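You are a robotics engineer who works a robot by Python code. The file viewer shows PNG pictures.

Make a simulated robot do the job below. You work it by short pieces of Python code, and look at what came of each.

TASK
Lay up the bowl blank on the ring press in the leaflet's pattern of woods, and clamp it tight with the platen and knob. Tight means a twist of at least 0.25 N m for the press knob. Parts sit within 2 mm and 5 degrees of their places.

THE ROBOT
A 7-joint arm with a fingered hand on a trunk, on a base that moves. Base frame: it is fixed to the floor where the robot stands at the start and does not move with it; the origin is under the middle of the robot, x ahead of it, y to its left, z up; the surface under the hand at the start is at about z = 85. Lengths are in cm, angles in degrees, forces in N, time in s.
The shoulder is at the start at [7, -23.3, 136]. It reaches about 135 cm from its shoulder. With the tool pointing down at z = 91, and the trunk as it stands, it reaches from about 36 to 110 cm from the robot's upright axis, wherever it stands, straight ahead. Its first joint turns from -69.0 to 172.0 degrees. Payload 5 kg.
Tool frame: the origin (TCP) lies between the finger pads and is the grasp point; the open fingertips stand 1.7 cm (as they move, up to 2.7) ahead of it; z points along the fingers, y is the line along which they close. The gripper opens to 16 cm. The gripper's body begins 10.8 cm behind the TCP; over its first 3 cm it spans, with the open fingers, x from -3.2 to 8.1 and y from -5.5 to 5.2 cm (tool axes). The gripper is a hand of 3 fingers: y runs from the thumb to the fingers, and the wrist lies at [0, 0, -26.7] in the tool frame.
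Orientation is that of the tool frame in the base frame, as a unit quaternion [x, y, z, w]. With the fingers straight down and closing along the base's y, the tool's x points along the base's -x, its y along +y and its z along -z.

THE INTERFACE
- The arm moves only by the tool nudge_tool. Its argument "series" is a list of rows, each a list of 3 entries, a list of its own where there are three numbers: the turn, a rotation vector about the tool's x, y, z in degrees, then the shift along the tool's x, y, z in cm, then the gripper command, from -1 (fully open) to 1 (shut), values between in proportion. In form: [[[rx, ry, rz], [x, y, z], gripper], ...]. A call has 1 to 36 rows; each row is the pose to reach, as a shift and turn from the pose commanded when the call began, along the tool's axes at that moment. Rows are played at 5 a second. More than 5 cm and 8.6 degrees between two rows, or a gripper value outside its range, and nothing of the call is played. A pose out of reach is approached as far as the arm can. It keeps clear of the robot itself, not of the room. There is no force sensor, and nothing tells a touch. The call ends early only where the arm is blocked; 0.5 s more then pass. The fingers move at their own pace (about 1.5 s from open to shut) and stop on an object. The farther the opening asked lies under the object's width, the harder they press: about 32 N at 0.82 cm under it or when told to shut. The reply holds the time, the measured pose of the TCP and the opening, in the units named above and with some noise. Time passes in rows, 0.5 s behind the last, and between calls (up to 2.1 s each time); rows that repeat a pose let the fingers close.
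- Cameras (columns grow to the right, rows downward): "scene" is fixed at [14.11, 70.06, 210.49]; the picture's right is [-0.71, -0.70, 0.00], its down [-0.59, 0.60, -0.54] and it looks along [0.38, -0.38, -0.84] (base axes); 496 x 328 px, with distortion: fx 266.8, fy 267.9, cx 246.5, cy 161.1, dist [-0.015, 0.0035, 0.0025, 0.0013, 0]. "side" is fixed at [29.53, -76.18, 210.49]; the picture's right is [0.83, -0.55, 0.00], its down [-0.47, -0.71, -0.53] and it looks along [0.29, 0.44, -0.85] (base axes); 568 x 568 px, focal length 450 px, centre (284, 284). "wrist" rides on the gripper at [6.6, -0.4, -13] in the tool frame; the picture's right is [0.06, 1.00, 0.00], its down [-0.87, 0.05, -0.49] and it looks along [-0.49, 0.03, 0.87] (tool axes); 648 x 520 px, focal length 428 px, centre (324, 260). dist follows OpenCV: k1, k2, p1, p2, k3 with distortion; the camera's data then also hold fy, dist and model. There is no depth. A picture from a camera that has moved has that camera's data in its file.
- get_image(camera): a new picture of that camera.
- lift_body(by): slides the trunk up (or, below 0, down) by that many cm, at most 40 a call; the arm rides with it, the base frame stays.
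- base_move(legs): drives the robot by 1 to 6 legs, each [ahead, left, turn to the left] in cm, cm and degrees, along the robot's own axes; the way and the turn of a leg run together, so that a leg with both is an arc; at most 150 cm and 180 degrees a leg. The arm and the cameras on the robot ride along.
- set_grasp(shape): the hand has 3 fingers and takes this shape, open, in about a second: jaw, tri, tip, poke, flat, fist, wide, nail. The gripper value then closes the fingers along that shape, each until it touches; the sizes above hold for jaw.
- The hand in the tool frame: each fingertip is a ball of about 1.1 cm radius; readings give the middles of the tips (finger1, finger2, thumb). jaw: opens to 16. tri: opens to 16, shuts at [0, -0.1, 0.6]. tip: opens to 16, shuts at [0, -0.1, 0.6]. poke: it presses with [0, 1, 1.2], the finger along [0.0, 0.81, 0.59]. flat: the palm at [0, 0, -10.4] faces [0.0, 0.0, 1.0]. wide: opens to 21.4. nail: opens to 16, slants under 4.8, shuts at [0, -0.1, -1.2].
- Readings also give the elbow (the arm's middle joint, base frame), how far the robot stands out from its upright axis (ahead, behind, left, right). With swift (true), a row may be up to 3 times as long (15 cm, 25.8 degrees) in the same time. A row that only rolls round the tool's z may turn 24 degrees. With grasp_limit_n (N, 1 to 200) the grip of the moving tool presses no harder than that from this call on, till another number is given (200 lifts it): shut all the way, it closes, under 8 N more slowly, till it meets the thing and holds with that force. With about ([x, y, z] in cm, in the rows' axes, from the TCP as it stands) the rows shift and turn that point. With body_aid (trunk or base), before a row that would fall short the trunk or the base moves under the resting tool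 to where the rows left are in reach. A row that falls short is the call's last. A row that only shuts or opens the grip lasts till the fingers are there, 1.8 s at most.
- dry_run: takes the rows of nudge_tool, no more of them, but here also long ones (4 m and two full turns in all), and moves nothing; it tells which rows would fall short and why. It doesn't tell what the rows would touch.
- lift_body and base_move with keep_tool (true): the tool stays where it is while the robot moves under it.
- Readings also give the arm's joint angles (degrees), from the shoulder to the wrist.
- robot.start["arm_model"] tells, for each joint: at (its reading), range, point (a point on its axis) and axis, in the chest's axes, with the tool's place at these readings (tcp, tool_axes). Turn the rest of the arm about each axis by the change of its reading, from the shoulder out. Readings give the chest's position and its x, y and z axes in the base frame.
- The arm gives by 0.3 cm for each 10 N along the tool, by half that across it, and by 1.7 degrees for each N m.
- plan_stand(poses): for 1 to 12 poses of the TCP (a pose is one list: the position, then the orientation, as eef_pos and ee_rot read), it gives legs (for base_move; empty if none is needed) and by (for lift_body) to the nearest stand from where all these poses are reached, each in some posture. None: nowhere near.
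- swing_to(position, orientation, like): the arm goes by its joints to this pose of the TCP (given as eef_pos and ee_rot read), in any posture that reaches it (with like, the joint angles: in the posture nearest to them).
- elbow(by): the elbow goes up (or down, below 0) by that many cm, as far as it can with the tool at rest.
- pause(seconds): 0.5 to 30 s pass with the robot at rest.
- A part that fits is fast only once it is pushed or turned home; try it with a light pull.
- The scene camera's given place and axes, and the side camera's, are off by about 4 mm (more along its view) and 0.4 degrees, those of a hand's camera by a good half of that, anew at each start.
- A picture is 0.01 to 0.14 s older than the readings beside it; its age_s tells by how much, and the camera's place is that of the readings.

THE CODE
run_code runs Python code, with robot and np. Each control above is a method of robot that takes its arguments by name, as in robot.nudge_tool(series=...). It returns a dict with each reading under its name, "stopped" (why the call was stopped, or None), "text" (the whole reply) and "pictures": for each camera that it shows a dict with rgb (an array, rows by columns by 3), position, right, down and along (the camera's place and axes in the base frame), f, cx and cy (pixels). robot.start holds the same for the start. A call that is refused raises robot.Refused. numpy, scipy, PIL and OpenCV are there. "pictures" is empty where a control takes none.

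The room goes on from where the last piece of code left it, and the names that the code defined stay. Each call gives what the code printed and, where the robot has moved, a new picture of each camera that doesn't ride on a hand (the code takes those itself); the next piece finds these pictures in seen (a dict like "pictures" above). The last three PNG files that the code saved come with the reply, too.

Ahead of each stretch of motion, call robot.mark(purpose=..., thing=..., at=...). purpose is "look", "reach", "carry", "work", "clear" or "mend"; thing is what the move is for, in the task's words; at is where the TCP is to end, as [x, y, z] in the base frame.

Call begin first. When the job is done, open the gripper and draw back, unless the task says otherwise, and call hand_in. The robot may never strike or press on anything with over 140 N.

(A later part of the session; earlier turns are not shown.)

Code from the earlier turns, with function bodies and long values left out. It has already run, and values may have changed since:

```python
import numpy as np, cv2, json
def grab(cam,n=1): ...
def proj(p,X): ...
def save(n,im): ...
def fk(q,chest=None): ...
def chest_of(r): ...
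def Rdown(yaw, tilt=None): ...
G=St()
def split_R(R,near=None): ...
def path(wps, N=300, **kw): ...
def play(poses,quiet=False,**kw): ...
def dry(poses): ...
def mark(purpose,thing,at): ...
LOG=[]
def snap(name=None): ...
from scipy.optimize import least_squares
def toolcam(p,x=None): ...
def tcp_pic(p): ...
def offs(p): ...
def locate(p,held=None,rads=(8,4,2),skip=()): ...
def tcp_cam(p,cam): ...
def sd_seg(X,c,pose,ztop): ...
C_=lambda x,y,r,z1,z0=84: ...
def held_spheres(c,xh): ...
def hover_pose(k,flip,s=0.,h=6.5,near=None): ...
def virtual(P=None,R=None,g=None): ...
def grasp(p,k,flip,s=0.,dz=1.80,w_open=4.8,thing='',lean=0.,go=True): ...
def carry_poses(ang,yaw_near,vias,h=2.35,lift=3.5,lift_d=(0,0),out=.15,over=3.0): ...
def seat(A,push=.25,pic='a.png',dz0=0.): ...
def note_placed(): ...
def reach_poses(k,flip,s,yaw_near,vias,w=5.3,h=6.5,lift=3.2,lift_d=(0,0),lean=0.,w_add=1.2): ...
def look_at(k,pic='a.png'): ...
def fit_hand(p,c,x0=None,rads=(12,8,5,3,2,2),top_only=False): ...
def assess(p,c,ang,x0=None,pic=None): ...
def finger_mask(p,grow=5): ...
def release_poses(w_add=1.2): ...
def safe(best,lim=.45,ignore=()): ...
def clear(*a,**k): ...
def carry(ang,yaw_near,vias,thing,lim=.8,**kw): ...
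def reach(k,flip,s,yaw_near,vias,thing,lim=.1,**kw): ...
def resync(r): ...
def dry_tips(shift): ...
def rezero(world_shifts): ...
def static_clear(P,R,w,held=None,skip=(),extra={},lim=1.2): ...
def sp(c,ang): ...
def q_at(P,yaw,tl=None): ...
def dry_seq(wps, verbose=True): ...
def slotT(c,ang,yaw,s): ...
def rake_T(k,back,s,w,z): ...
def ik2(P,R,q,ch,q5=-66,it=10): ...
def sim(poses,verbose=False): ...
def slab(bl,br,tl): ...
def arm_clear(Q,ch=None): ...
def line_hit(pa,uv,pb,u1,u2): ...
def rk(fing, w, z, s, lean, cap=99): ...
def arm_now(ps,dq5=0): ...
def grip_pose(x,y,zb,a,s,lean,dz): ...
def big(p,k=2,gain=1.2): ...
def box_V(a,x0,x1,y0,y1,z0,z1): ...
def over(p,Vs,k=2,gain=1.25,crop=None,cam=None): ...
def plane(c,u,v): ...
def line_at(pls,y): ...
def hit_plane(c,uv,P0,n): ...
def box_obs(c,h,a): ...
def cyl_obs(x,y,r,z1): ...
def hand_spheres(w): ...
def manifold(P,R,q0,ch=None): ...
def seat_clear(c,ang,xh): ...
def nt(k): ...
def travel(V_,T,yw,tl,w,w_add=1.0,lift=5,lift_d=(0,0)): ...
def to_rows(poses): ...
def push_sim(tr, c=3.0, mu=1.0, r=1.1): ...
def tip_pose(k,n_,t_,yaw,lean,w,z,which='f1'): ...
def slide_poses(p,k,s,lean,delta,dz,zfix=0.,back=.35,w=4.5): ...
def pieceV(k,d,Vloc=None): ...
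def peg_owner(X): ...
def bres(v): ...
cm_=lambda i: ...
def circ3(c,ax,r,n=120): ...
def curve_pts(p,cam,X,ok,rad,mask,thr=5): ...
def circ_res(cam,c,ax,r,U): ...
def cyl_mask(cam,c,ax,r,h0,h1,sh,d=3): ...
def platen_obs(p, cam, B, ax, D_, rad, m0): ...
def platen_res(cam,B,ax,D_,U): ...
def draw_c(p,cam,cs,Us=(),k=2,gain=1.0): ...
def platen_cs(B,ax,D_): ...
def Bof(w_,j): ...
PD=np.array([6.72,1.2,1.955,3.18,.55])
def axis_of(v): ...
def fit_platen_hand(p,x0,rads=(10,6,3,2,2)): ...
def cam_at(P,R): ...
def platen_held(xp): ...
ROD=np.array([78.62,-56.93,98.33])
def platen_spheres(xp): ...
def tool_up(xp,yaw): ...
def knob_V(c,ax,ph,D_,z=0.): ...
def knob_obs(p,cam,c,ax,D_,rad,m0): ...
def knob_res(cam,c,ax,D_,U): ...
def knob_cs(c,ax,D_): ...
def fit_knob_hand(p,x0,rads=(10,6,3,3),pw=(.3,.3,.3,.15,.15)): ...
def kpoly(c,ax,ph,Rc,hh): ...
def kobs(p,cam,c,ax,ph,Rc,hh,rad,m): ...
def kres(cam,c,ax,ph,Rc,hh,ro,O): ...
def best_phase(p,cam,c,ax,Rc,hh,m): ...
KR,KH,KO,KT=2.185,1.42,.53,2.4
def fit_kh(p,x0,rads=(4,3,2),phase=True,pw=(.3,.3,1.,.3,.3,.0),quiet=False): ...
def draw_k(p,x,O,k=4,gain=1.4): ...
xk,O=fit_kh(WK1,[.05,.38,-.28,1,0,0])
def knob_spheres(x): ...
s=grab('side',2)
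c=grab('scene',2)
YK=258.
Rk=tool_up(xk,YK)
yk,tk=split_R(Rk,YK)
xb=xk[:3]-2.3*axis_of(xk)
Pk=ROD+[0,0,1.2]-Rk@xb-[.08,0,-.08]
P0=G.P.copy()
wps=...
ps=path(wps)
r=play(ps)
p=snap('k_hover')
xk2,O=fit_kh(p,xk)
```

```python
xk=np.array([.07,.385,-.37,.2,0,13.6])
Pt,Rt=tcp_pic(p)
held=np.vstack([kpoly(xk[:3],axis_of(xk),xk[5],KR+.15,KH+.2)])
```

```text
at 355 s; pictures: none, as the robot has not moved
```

```python
cam,ob=locate(p,held)
Pc,Rc_=tcp_cam(p,cam); print('tcp',Pc,split_R(Rc_,G.yaw),'cmd',G.P)
print('knob top',Pc+Rc_@xk[:3],'boss',Pc+Rc_@(xk[:3]-2.4*axis_of(xk)),'ROD',ROD)
# platen relative
m0=finger_mask(p,4); hull=cv2.convexHull(proj(toolcam(p),held).astype(np.int32)); mm=np.zeros(m0.shape,np.uint8); cv2.fillConvexPoly(mm,hull,1); m0=m0|(mm>0)
B=np.array([ROD[0],ROD[1],93.3]); ax=np.array([0,0,1.])
for rad in (5,3,2):
    U=platen_obs(p,cam,B,ax,PD,rad,m0)
    s=least_squares(lambda b:platen_res(cam,np.r_[b,93.3],ax,PD,U),B[:2],loss='soft_l1',f_scale=.4); B=np.r_[s.x,93.3]
print('platen',B,[len(u) for u in U],np.median(np.abs(s.fun)))
```

```text
 locate: shift [-0.18  0.08  0.02] turn [ 0.07 -0.    0.01] pegs [] rim 0 edges {'Lw1': (4, 0.04), 'Lm1': (18, 0.4), 'Lw2': (17, 0.8), 'Lw3': (30, 0.32), 'Lm3': (14, 0.1), 'Mm1': (32, 0.26), 'Mr1': (24, 0.45), 'Mm2': (21, 0.1), 'Mw1': (4, 0.52), 'Sr1': (15, 0.92), 'Sm1': (1, 0.17), 'Sm2': (32, 0.2), 'Sr2': (15, 1.83), 'Sm3': (43, 0.6), 'Sr3': (12, 1.64)}
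tcp [ 78.44 -56.51 101.39] (np.float64(257.9007404446013), array([-1.05,  0.4 ,  0.  ])) cmd [ 78.52 -56.54 101.46]
knob top [ 78.43 -56.89 101.76] boss [ 78.41 -56.93  99.36] ROD [ 78.62 -56.93  98.33]
platen [ 78.54 -56.97  93.3 ] [110, 0, 20, 16, 0] 0.67440915857002
at 355 s; pictures: none, as the robot has not moved
```

```python
def knob_world(p,x,quiet=False):
    held=kpoly(x[:3],axis_of(x),x[5],KR+.15,KH+.2)
    import io,contextlib
    with contextlib.redirect_stdout(io.StringIO()): cam,ob=locate(p,held)
    Pc,Rc_=tcp_cam(p,cam); top=Pc+Rc_@x[:3]; axw=Rc_@axis_of(x)
    m0=finger_mask(p,4); hull=cv2.convexHull(proj(toolcam(p),held).astype(np.int32)); mm=np.zeros(m0.shape,np.uint8); cv2.fillConvexPoly(mm,hull,1); m0=m0|(mm>0)
    B=np.array([ROD[0],ROD[1],93.3]); ax=np.array([0,0,1.])
    for rad in (5,3,2):
        U=platen_obs(p,cam,B,ax,PD,rad,m0)
        s=least_squares(lambda b:platen_res(cam,b,ax,PD,U),B,loss='soft_l1',f_scale=.4); B=s.x
    Pr,Rr=tcp_pic(p)
    if not quiet: print(' tcp cam',Pc,'read',Pr,'cmd',p['cmd'][0],'yaw/tilt',np.round(np.r_[split_R(Rr,G.yaw)],2),'\n knob top',top,'boss',top-2.4*axw,'axis deg',np.degrees(axw[:2]),'platen',B,[len(u) for u in U],round(np.median(np.abs(s.fun)),2))
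    return top,axw,B,cam,U
top,axw,B,cam,U=knob_world(p,xk)
xb=xk[:3]-2.4*axis_of(xk)
boss_now=top-2.4*axw; boss_cmd=G.P+G.R@xb; E=boss_now-boss_cmd; print('E',E)
tgt=np.array([78.585,-56.945,98.33+.25])
Rk=Rdown(258,[-.3,0,0]); P1=tgt-E-Rk@xb; print(P1)
ps=[((G.P+P1)/2+[0.03,0,0],Rdown(258,[-.7,.15,0]),G.g),(P1,Rk,G.g)]
mark('carry','press knob',P1); r=play(ps)
p=snap('k_h2'); top,axw,B,cam,U=knob_world(p,xk); im=big(p,2)
for u in U:
    for q in u: cv2.circle(im,(int(q[0]*2),int(q[1]*2)),1,(0,255,255),-1)
save('a.png',im)
```

```text
tcp cam [ 78.44 -56.51 101.39] read [ 78.62 -56.61 101.37] cmd [ 78.52 -56.54 101.46] yaw/tilt [257.89  -1.12   0.4    0.  ] 
 knob top [ 78.43 -56.89 101.76] boss [ 78.41 -56.93  99.36] axis deg [0.36 0.86] platen [ 78.54 -56.96  93.46] [110, 0, 17, 16, 0] 0.15
E [-0.08  0.04 -0.08]
[ 78.68 -56.59 100.69]
t 355.4 pos [78.73, -56.73, 100.57] yaw/tilt [257.94  -0.11   0.01   0.  ] w 3.45 q [58.0, 121.2, -105.7, 90.5, -46.1, 15.1, -154.7] stopped None
  err [ 0.05 -0.14 -0.12] tips [[1.46, 2.92, 0.63], [-1.53, 2.68, 0.5], [-0.01, -2.72, 0.4]]
 tcp cam [ 78.6  -56.64 100.57] read [ 78.76 -56.66 100.53] cmd [ 78.68 -56.59 100.69] yaw/tilt [257.83  -0.06   0.19   0.  ] 
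 knob top [ 78.59 -57.03 100.94] boss [ 78.59 -57.02  98.54] axis deg [ 0.06 -0.2 ] platen [ 78.53 -56.97  93.45] [135, 0, 25, 18, 0] 0.2
at 355 s; pictures: scene, side, a.png
```

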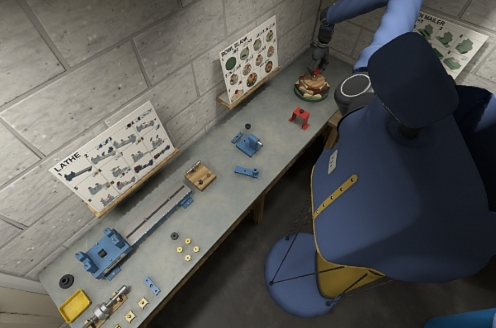

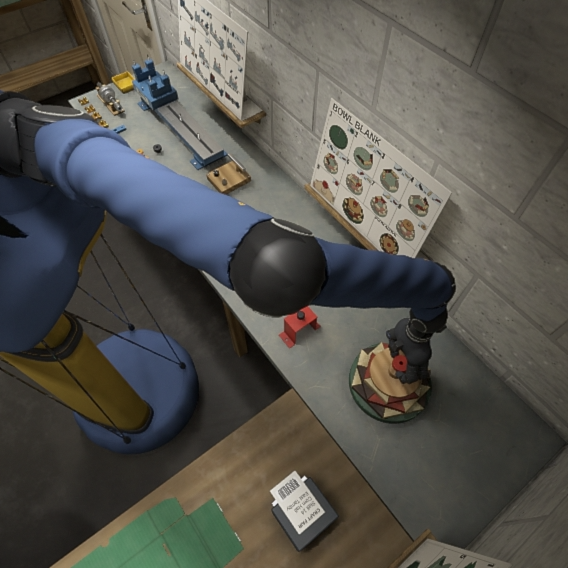

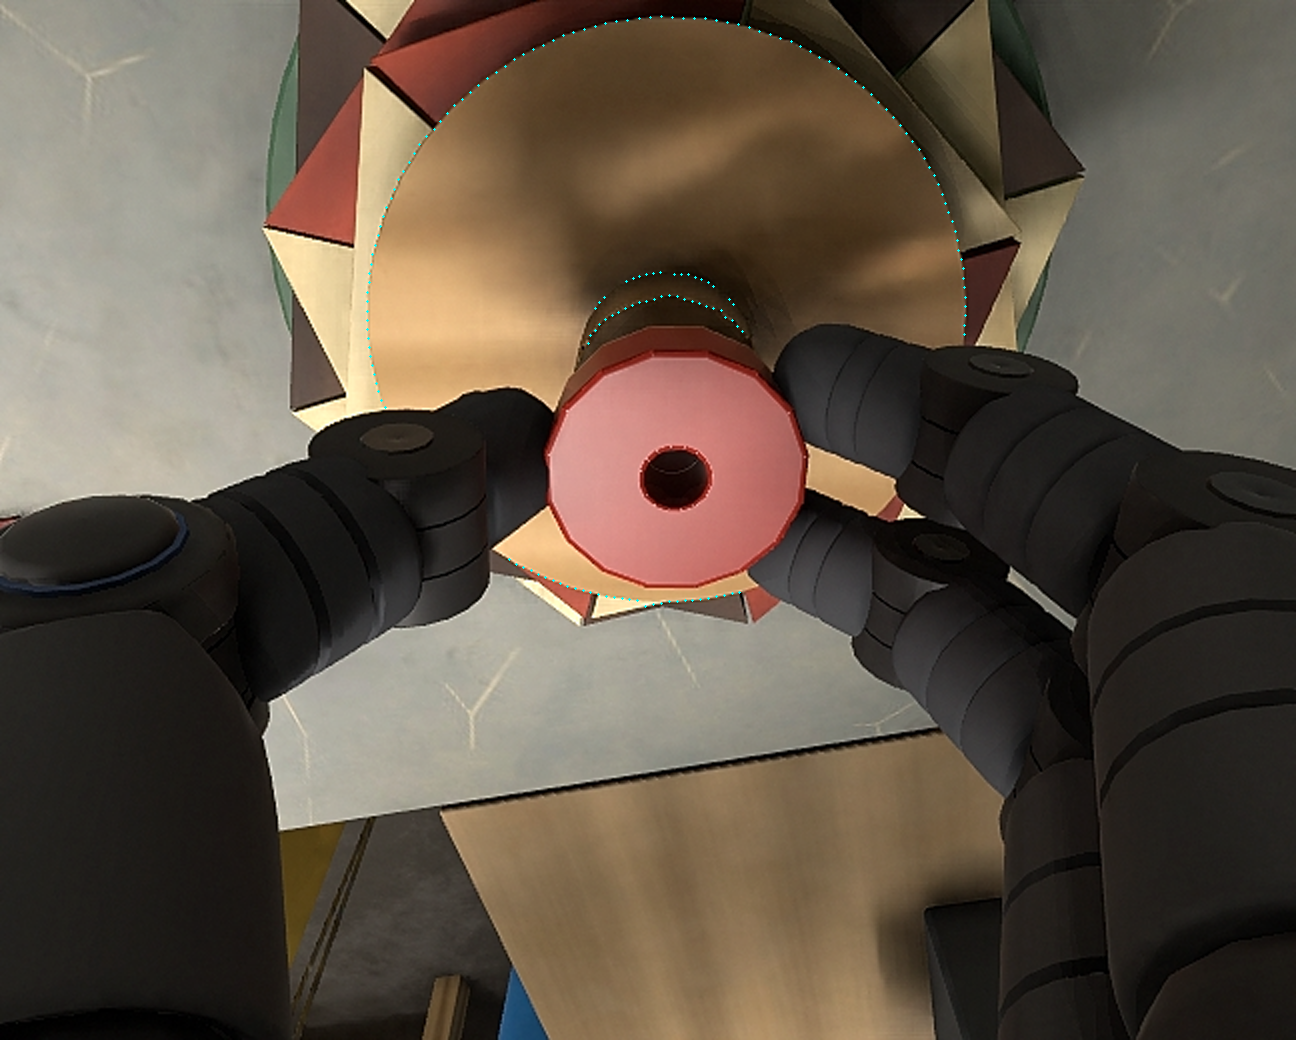

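```python
P0=G.P.copy(); d=np.array([-.02,.08,0])
ps=[(P0+d+[0,0,-.15],G.R,G.g),(P0+d+[0,0,-.45],G.R,G.g),(P0+d+[0,0,-.75],G.R,G.g)]
mark('carry','press knob',ps[-1][0]); r=play(ps)
p=snap('k_h3'); x2,O=fit_kh(p,xk); top,axw,B,cam,U=knob_world(p,xk); print(offs(p)); save('a.png',big(p,2))
```

```text
t 356.3 pos [78.53, -56.57, 99.94] yaw/tilt [257.94  -0.23   0.02   0.  ] w 3.42 q [58.2, 120.7, -106.4, 90.5, -45.4, 14.8, -154.4] stopped None
  err [-0.13 -0.06  0.  ] tips [[1.46, 2.92, 0.63], [-1.53, 2.68, 0.5], [-0.01, -2.72, 0.4]]
 knob in hand [ 0.1   0.38 -0.43  0.42  0.22 14.18] [84, 30] 0.1
 tcp cam [ 78.58 -56.51  99.89] read [ 78.63 -56.49  99.89] cmd [ 78.66 -56.51  99.94] yaw/tilt [257.98  -0.17   0.1    0.  ] 
 knob top [ 78.57 -56.9  100.26] boss [ 78.57 -56.89  97.86] axis deg [-0.05 -0.1 ] platen [ 78.52 -56.96  93.43] [133, 0, 19, 20, 0] 0.21
(array([-0.03,  0.02, -0.05]), array([ 0.13,  0.1 , -0.02]))
at 356 s; pictures: scene, side, a.png
```

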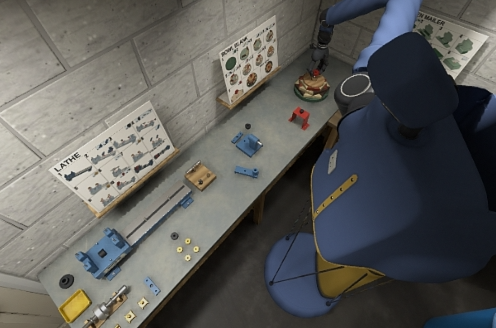

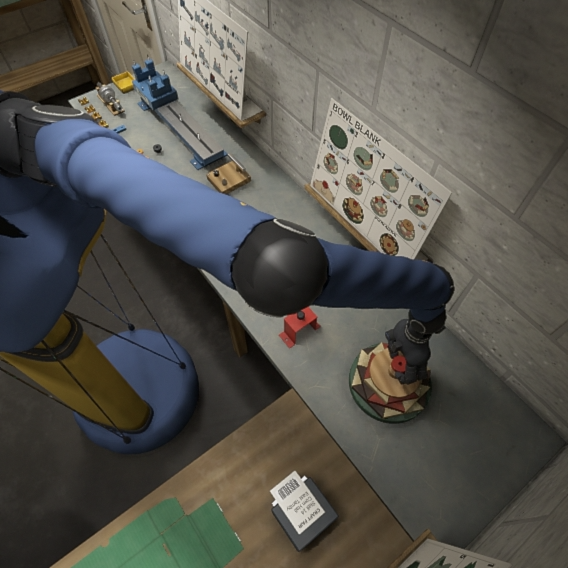

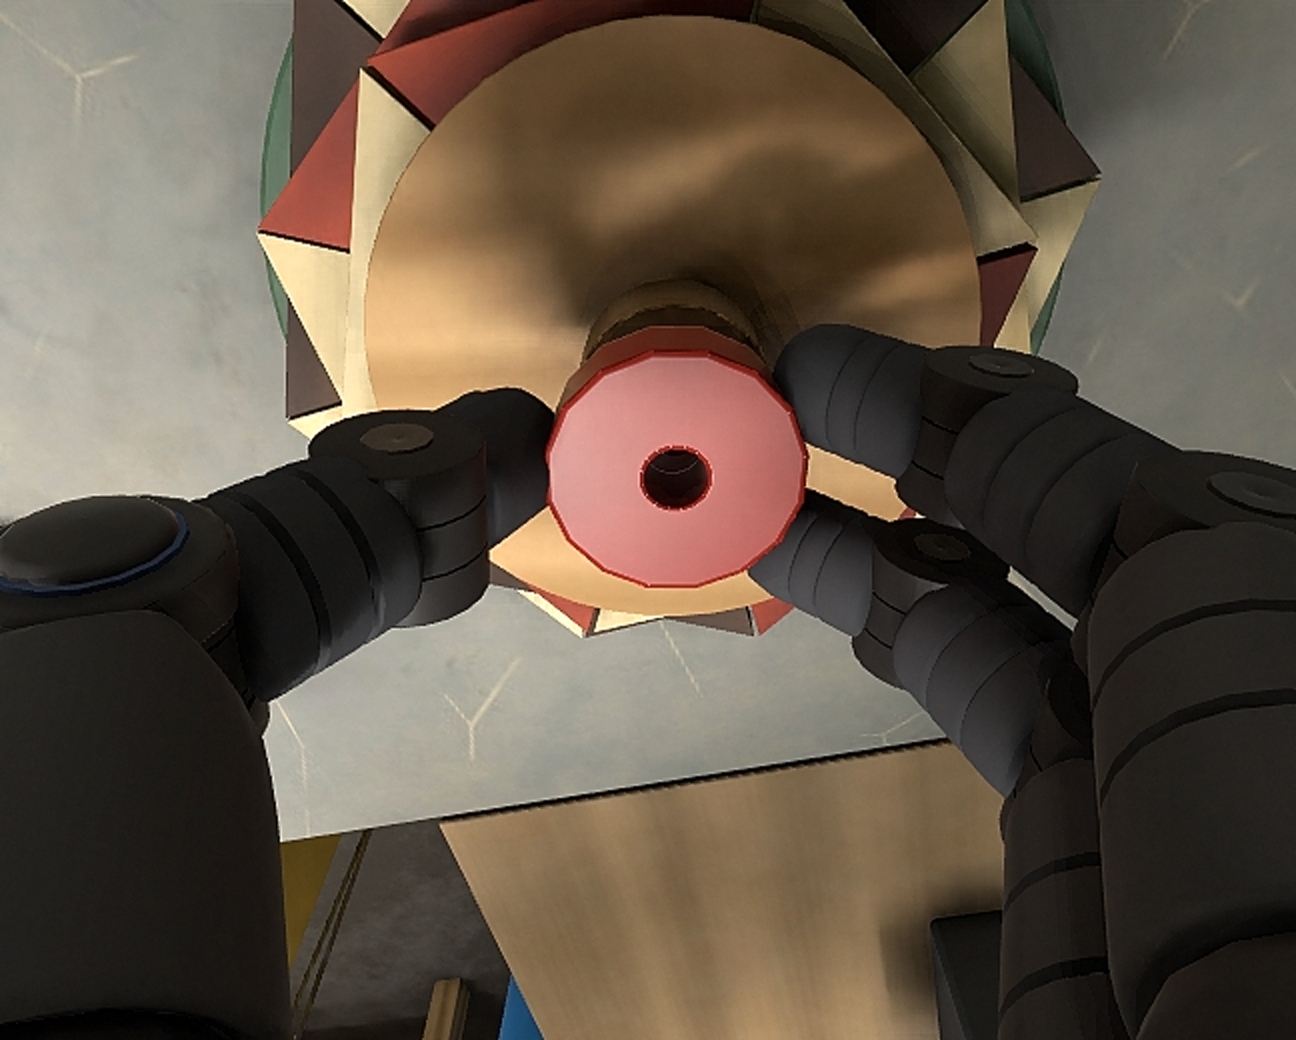

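```python
P0=G.P.copy()
ps=[(P0+[0,0,-.18],G.R,G.g),(P0+[0,0,-.35],G.R,G.g)]
mark('carry','press knob',ps[-1][0]); r=play(ps)
p=snap('k_h4'); x2,O=fit_kh(p,xk); top,axw,B,cam,U=knob_world(p,xk); print(offs(p)); save('a.png',big(p,2))
```

```text
t 357.1 pos [78.65, -56.55, 99.54] yaw/tilt [257.94  -0.11   0.01   0.  ] w 3.15 q [58.3, 120.5, -106.9, 90.3, -45.0, 14.8, -154.3] stopped None
  err [-0.01 -0.04 -0.05] tips [[1.54, 2.8, 0.58], [-1.54, 2.39, 0.52], [0.04, -2.32, 0.41]]
 knob in hand [ 0.19  0.4  -0.41 -0.03 -0.74 13.01] [72, 30] 0.12
 tcp cam [ 78.56 -56.49  99.51] read [ 78.76 -56.49  99.5 ] cmd [ 78.66 -56.51  99.59] yaw/tilt [257.79  -0.17   0.15   0.  ] 
 knob top [ 78.55 -56.88  99.88] boss [ 78.55 -56.88  97.48] axis deg [ 0.02 -0.12] platen [ 78.54 -56.97  93.44] [129, 0, 16, 17, 0] 0.18
(array([ 0.1 ,  0.02, -0.08]), array([ 0.13,  0.15, -0.21]))
at 357 s; pictures: scene, side, a.png
```

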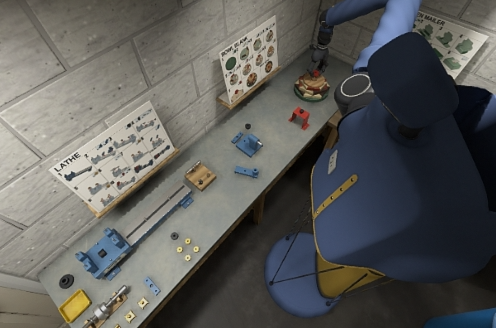

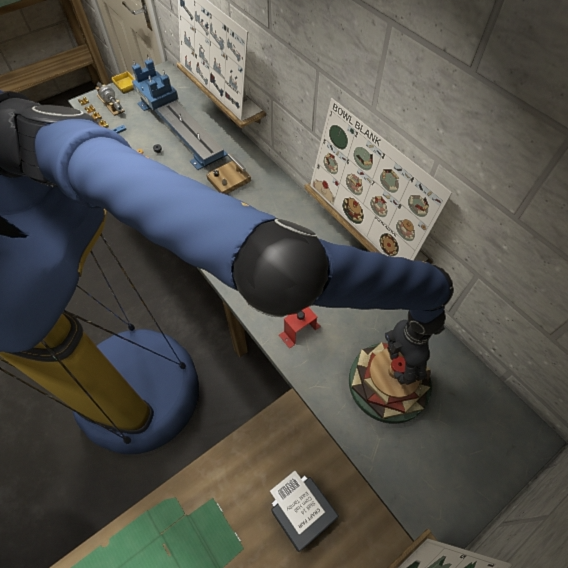

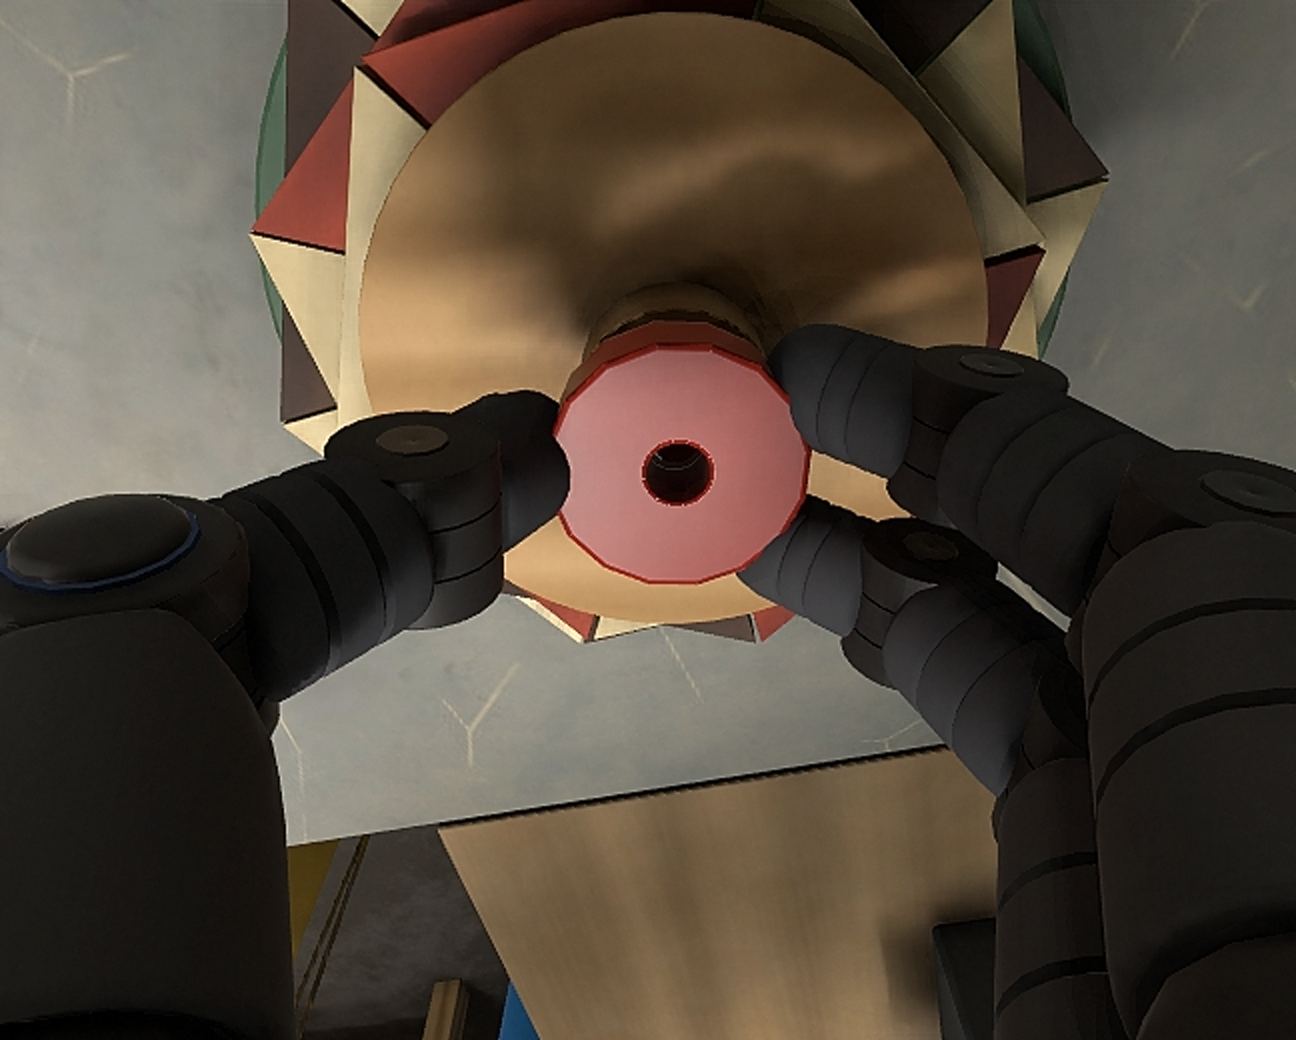

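```python
r=robot.get_image(camera='wrist'); print(r['text']); 
p=snap('k_h5'); x2,O=fit_kh(p,xk); top,axw,B,cam,U=knob_world(p,x2)
a=[big(q,4,1.5)[4*150:4*320,4*230:4*440] for q in (LOG[-3],LOG[-2],LOG[-1])]
save('a.png',np.hstack(a[:2])); save('b.png',a[2]); print([q['name'] for q in LOG[-3:]])
```

```text
taken
 knob in hand [ 0.19  0.4  -0.41 -0.02 -0.73 13.05] [72, 30] 0.13
 tcp cam [ 78.56 -56.49  99.51] read [ 78.76 -56.49  99.5 ] cmd [ 78.66 -56.51  99.59] yaw/tilt [257.79  -0.17   0.15   0.  ] 
 knob top [ 78.67 -56.92  99.92] boss [ 78.63 -56.92  97.52] axis deg [ 0.78 -0.06] platen [ 78.54 -56.97  93.44] [129, 0, 1, 19, 0] 0.17
['k_h3', 'k_h4', 'k_h5']
at 357 s; pictures: a.png, b.png
```

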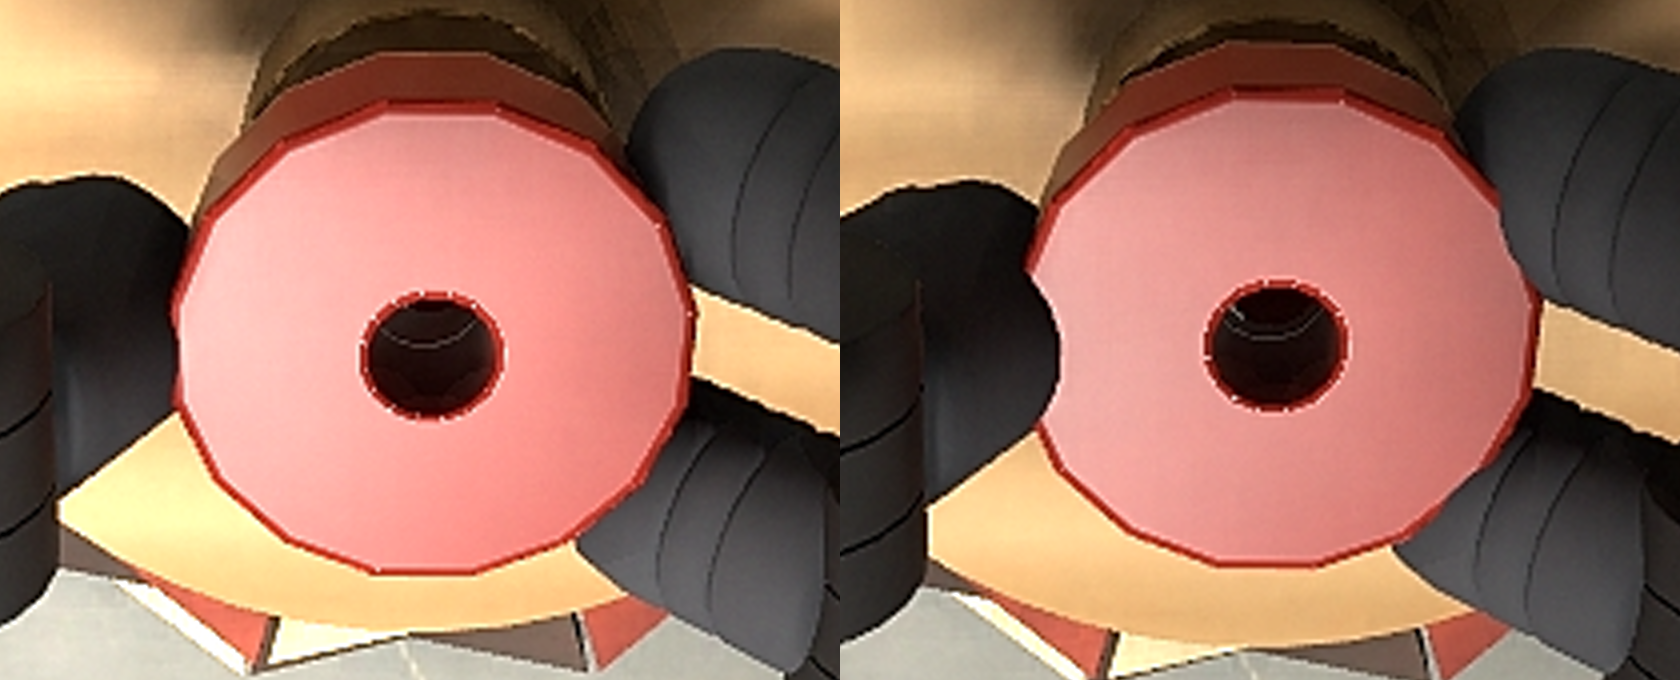

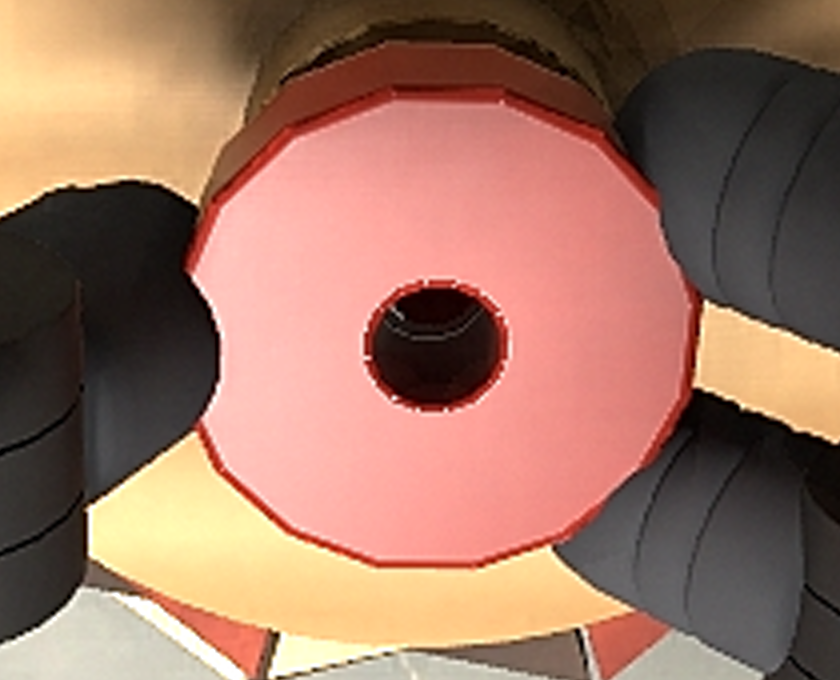

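```python
AX=np.array([78.72,-56.93]); CK=np.array([.14,.39,0])
def kpose(yaw,z,g,ax=None,ck=None):
    ax=AX if ax is None else ax; ck=CK if ck is None else ck
    R=Rdown(yaw); P=np.r_[ax,z]-R@ck; return (P,R,g)
print(kpose(258,99.59,0)[0],G.P)
ps=[kpose(y,z,G.g) for y,z in((251,99.58),(243,99.57),(235,99.56),(227,99.55))]
mark('work','press knob',ps[-1][0]); r=play(ps)
p=snap('k_t1'); x2,O=fit_kh(p,xk); top,axw,B,cam,U=knob_world(p,x2); print(offs(p)); save('a.png',big(p,2))
```

```text
[ 78.66 -56.52  99.59] [ 78.66 -56.51  99.59]
t 358.4 pos [78.72, -56.63, 99.43] yaw/tilt [226.93   0.4    0.09   0.  ] w 3.11 q [65.5, 121.4, -107.9, 89.3, -50.8, 12.9, -126.5] stopped None
  err [-0.16 -0.08 -0.12] tips [[1.54, 2.8, 0.58], [-1.47, 2.63, 0.57], [0.0, -2.49, 0.47]]
 knob in hand [ 0.13  0.41 -0.25 -1.14  1.14 -5.94] [74, 30] 0.13
 tcp cam [ 78.74 -56.51  99.35] read [ 78.85 -56.38  99.33] cmd [ 78.88 -56.55  99.55] yaw/tilt [226.79   0.23   0.05   0.  ] 
 knob top [ 78.56 -56.9   99.6 ] boss [ 78.56 -56.96  97.2 ] axis deg [-0.11  1.36] platen [ 78.52 -56.98  93.37] [124, 0, 6, 23, 0] 0.17
(array([-0.03,  0.17, -0.22]), array([ 0.23,  0.06, -0.21]))
at 358 s; pictures: scene, side, a.png
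```

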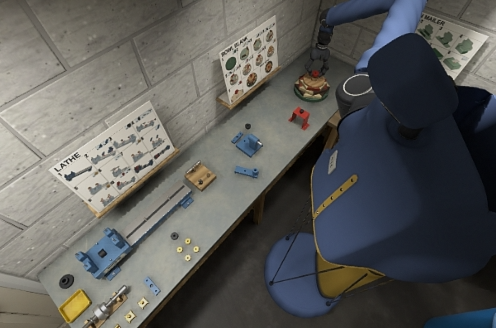

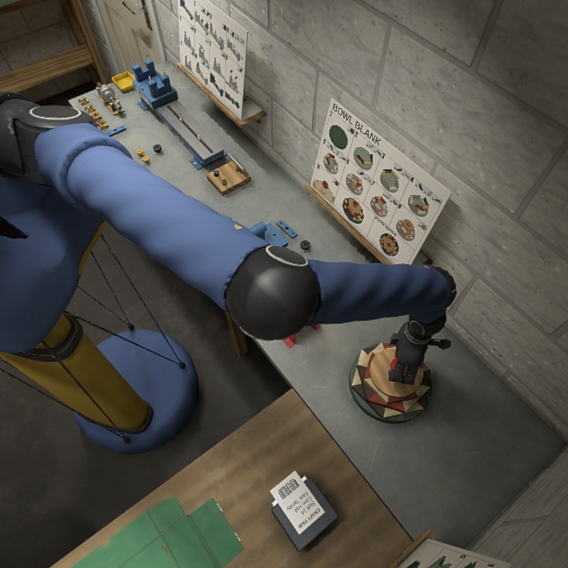

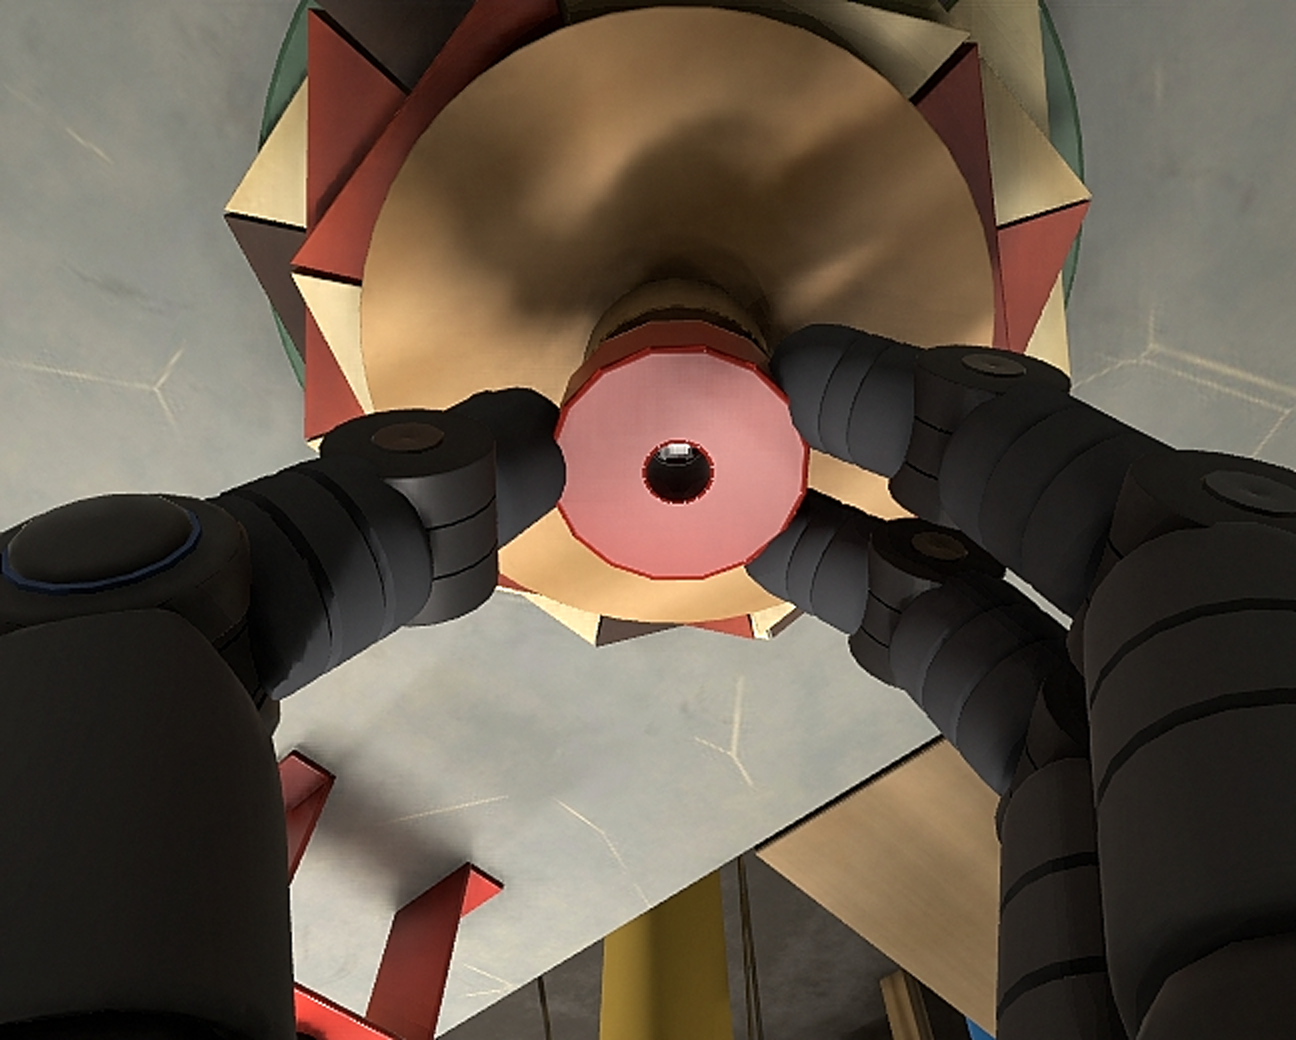

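```python
a=[big(q,6,1.3)[6*155:6*300,6*265:6*415] for q in (LOG[-2],LOG[-1])]
save('a.png',np.hstack(a))
```

```text
at 358 s; pictures: a.png
```

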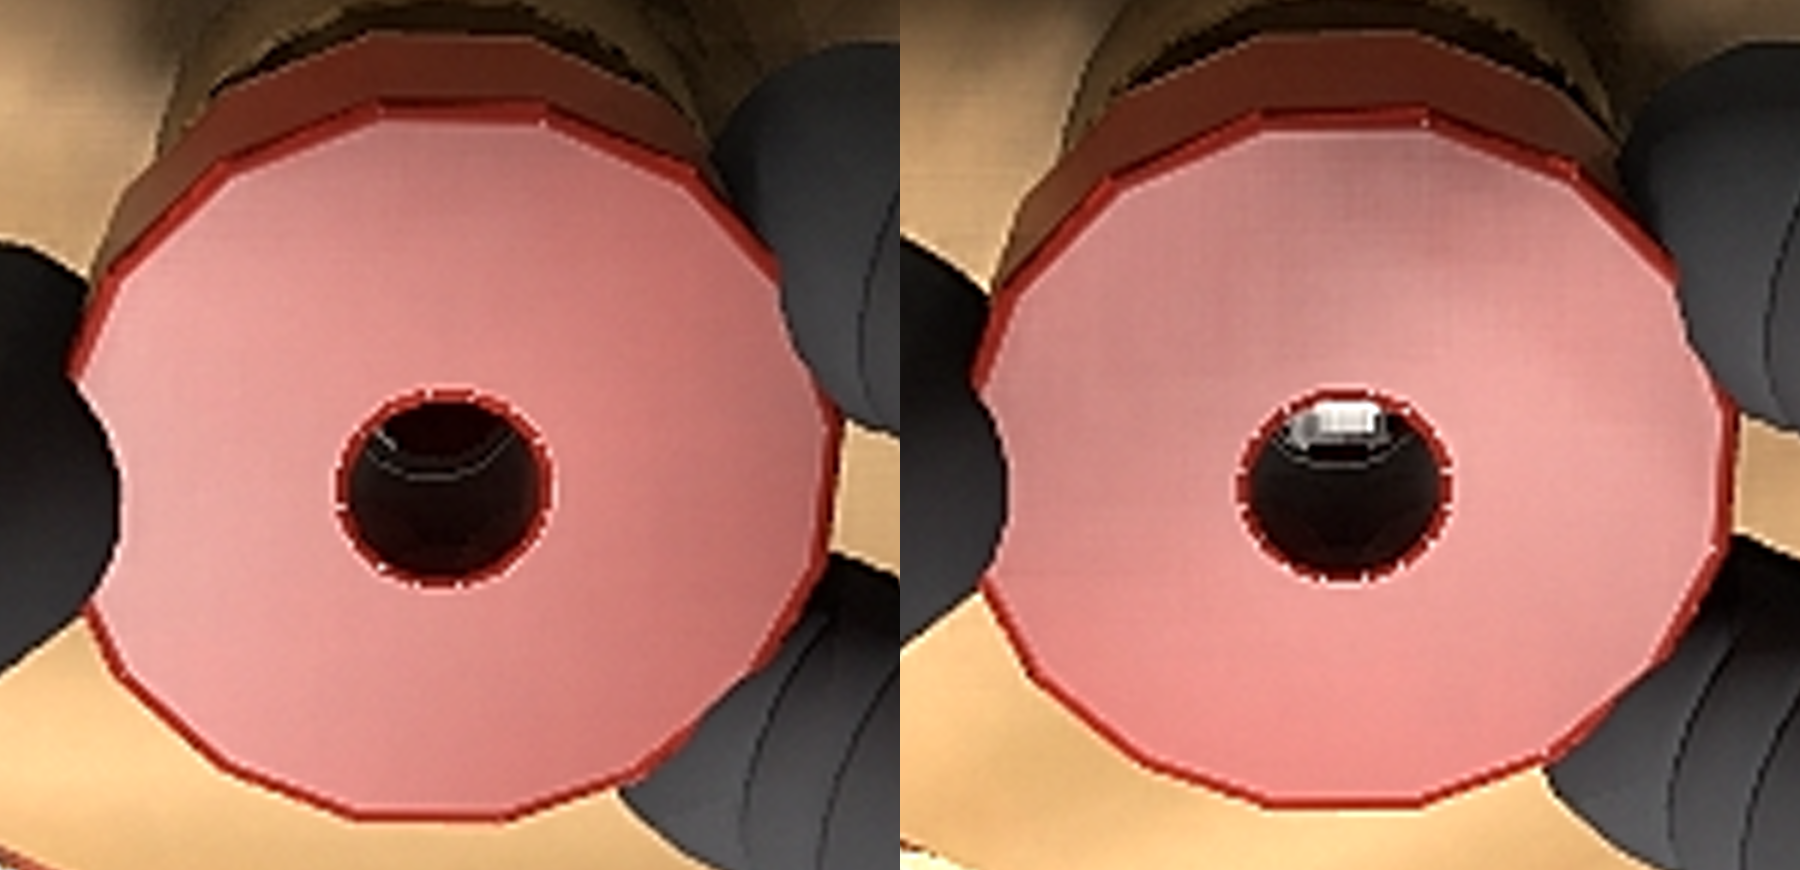

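```python
AX=np.array([78.70,-56.94])
ys=np.linspace(227,163,9)[1:]; ps=[kpose(y,99.55-.2*(i+1)/8,G.g) for i,y in enumerate(ys)]
clear(ps,skip=('rod',),lim=2)
mark('work','press knob',ps[-1][0]); r=play(ps)
def kstate(name,x0=None):
    p=snap(name); x2,O=fit_kh(p,xk if x0 is None else x0,pw=(.3,.3,1.,2,2,0)); top,axw,B,cam,U=knob_world(p,x2); print(' top over platen base',round(top[2]-B[2],2),'offs',offs(p)); save('a.png',big(p,2)); return p,x2
p,x2=kstate('k_t2')
```

```text
clearance {'platen': (1.24, 7, 'hand0')}
t 360.5 pos [78.98, -56.96, 99.32] yaw/tilt [162.91   0.18   0.14   0.  ] w 3.07 q [79.0, 123.0, -109.7, 86.8, -61.3, 7.4, -68.2] stopped None
  err [-0.13 -0.04 -0.03] tips [[1.54, 2.8, 0.58], [-1.56, 2.72, 0.61], [0.01, -2.56, 0.45]]
 knob in hand [ 0.12  0.45 -0.31  0.35  0.8  17.5 ] [79, 30] 0.1
 tcp cam [ 79.1  -56.95  99.25] read [ 78.99 -56.77  99.32] cmd [ 79.11 -56.92  99.35] yaw/tilt [162.75   0.38   0.16   0.  ] 
 knob top [ 78.63 -56.94  99.56] boss [ 78.63 -56.96  97.16] axis deg [0.05 0.69] platen [ 78.56 -57.    93.38] [122, 0, 16, 19, 0] 0.23
 top over platen base 6.18 offs (array([-0.13,  0.15, -0.03]), array([ 0.38,  0.16, -0.25]))
at 360 s; pictures: scene, side, a.png
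```

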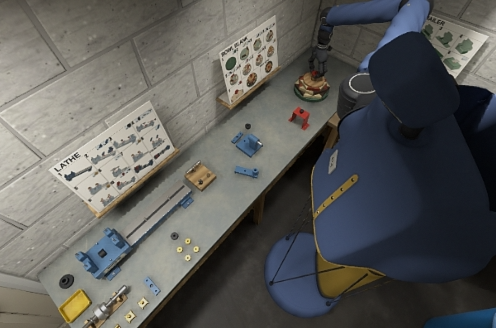

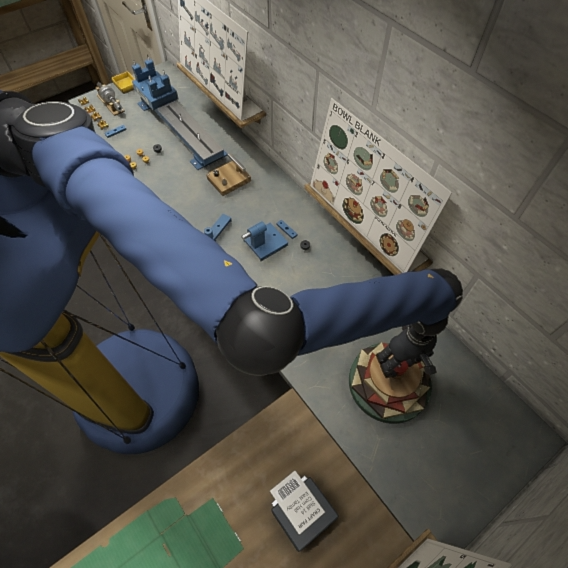

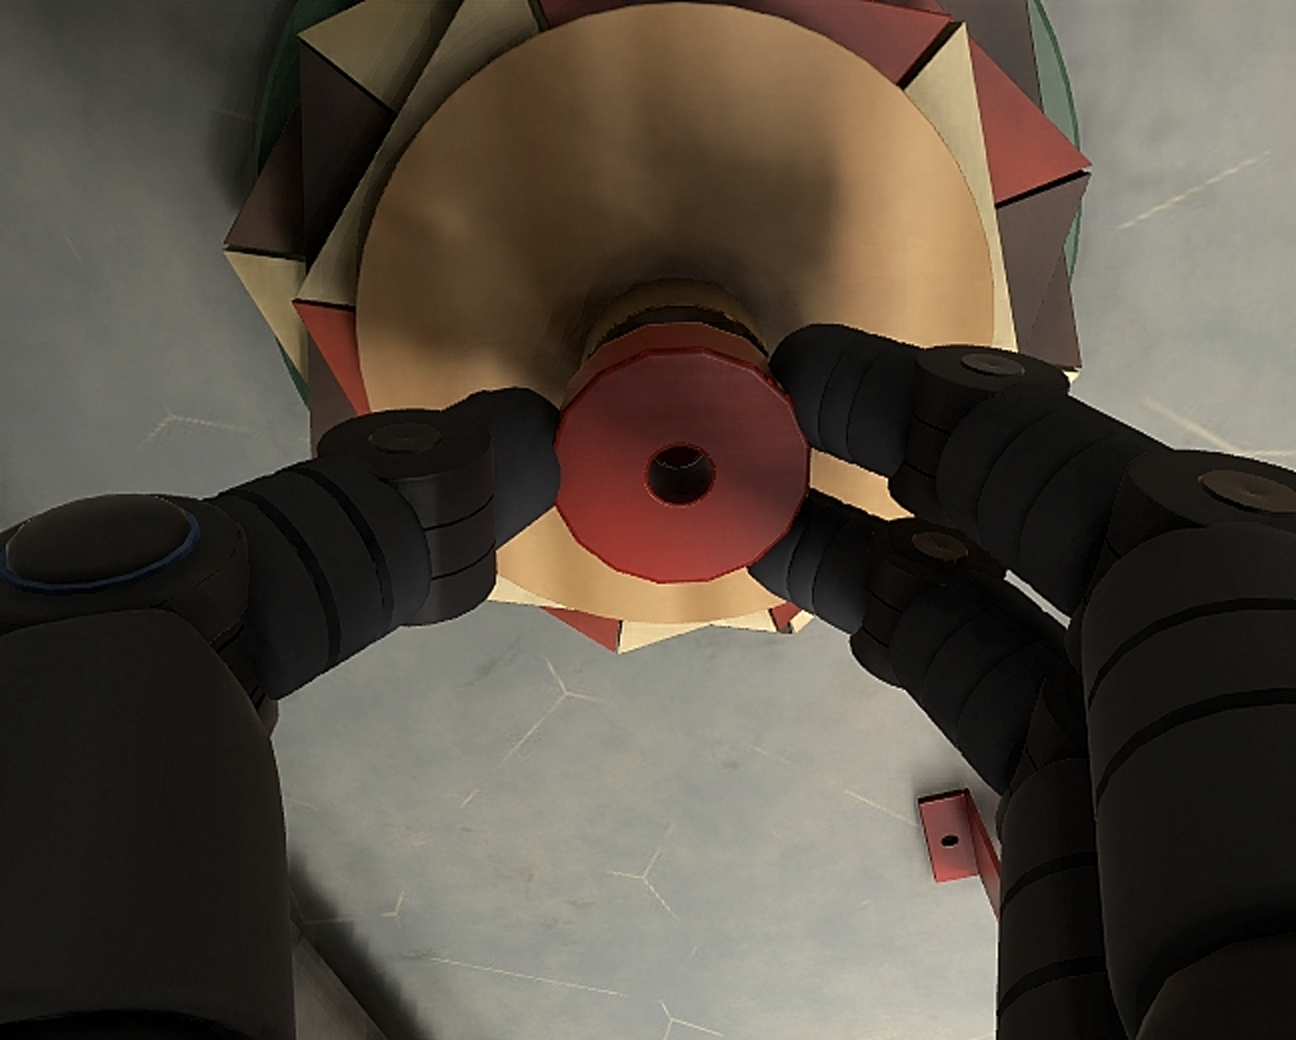

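```python
AX=np.array([78.63,-56.93]); CK=np.array([.12,.42,0])
ys=163-np.cumsum([12,20,22,22,22,22,22,22,22,22,15]); print(ys)
ps=[kpose(y,99.35-.1*(163-y)/223,G.g) for y in ys]
clear(ps,skip=('rod',),lim=3); dry(ps); arm_now(ps)
mark('work','press knob',ps[-1][0])
try:
    r=play(ps); print(r["joints allow a turn about the tool's z of"]); p,x2=kstate('k_t3')
except robot.Refused as e: print('refused',e)
```

```text
[151 131 109  87  65  43  21  -1 -23 -45 -60]
 clearance {'platen': (1.15, 10, 'hand0')}
11 every row is in reach
fingertips at the last pose, as now bent (base frame): [[80.9, -58.2, 98.6], [78.3, -59.7, 98.6], [77.0, -54.4, 98.7]]
Traceback (most recent call last):
  File "code182", line 4, in <module>
    clear(ps,skip=('rod',),lim=3); dry(ps); arm_now(ps)
                                            ~~~~~~~^^^^
  File "code98", line 4, in arm_now
    q,e=ik2(P,R,q,ch,q5=q[4]+dq5); Q.append(q)
        ~~~^^^^^^^^^^^^^^^^^^^^^^
  File "code67", line 14, in ik2
    p,Rr,pts,axs=fk(q,ch); e=np.r_[P-p,30*Rot.from_matrix(R@Rr.T).as_rotvec()]; J=np.vstack([np.cross(axs,p-pts).T,30*axs.T])
                 ~~^^^^^^
  File "code4", line 11, in fk
    pts.append(R@PT[i]+t);axs.append(R@AX[i])
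                                     ~^~~~~~
ValueError: matmul: Input operand 1 does not have enough dimensions (has 0, gufunc core with signature (n?,k),(k,m?)->(n?,m?) requires 1)
at 360 s; pictures: scene, side
```

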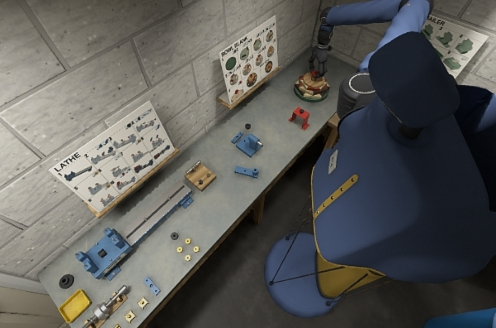

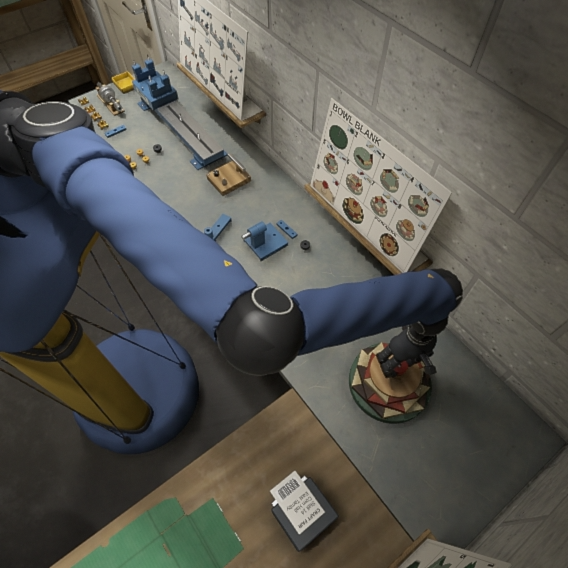

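```python
am=robot.start['arm_model']
KA=np.array([78.63,-56.93])
AX=np.array(am['axis'],float); AX/=np.linalg.norm(AX,axis=1)[:,None]
def kpose(yaw,z,g,ax=None,ck=None):
    ax=KA if ax is None else ax; ck=CK if ck is None else ck
    R=Rdown(yaw); return (np.r_[ax,z]-R@ck,R,g)
print(fk(np.array(G.r['joint angles']),chest_of(G.r))[0],G.r['eef_pos'])
ps=[kpose(y,99.35-.1*(163-y)/223,G.g) for y in ys]
print(arm_now(ps))
mark('work','press knob',ps[-1][0])
try:
    r=play(ps); print(r["joints allow a turn about the tool's z of"]); p,x2=kstate('k_t3')
except robot.Refused as e: print('refused',e)
```

```text
[ 78.66 -57.11  99.43] [78.98, -56.96, 99.32]
 as is: end [  95.  126. -110.   86.  -74.   -2.  150.] arm {}
22.1
t 363.2 pos [78.2, -56.78, 99.38] yaw/tilt [-60.45  -0.06   0.22   0.  ] w 3.1 q [100.9, 128.1, -109.1, 84.9, -79.0, -6.1, 147.6] stopped None
  err [-0.12 -0.15  0.13] tips [[1.51, 2.83, 0.52], [-1.56, 2.72, 0.61], [0.01, -2.56, 0.45]]
[20.0, -360.0]
 knob in hand [ 0.18  0.44 -0.31 -0.14  1.2  17.36] [77, 30] 0.18
 tcp cam [ 78.16 -56.62  99.24] read [ 78.26 -56.66  99.2 ] cmd [ 78.32 -56.63  99.25] yaw/tilt [-60.37  -0.13   0.23   0.  ] 
 knob top [ 78.53 -56.91  99.56] boss [ 78.58 -56.9   97.16] axis deg [-1.09 -0.44] platen [ 78.54 -56.93  93.46] [122, 0, 0, 22, 0] 0.23
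 top over platen base 6.09 offs (array([-0.06, -0.04, -0.05]), array([-0.13,  0.23, -0.37]))
at 363 s; pictures: scene, side, a.png
```

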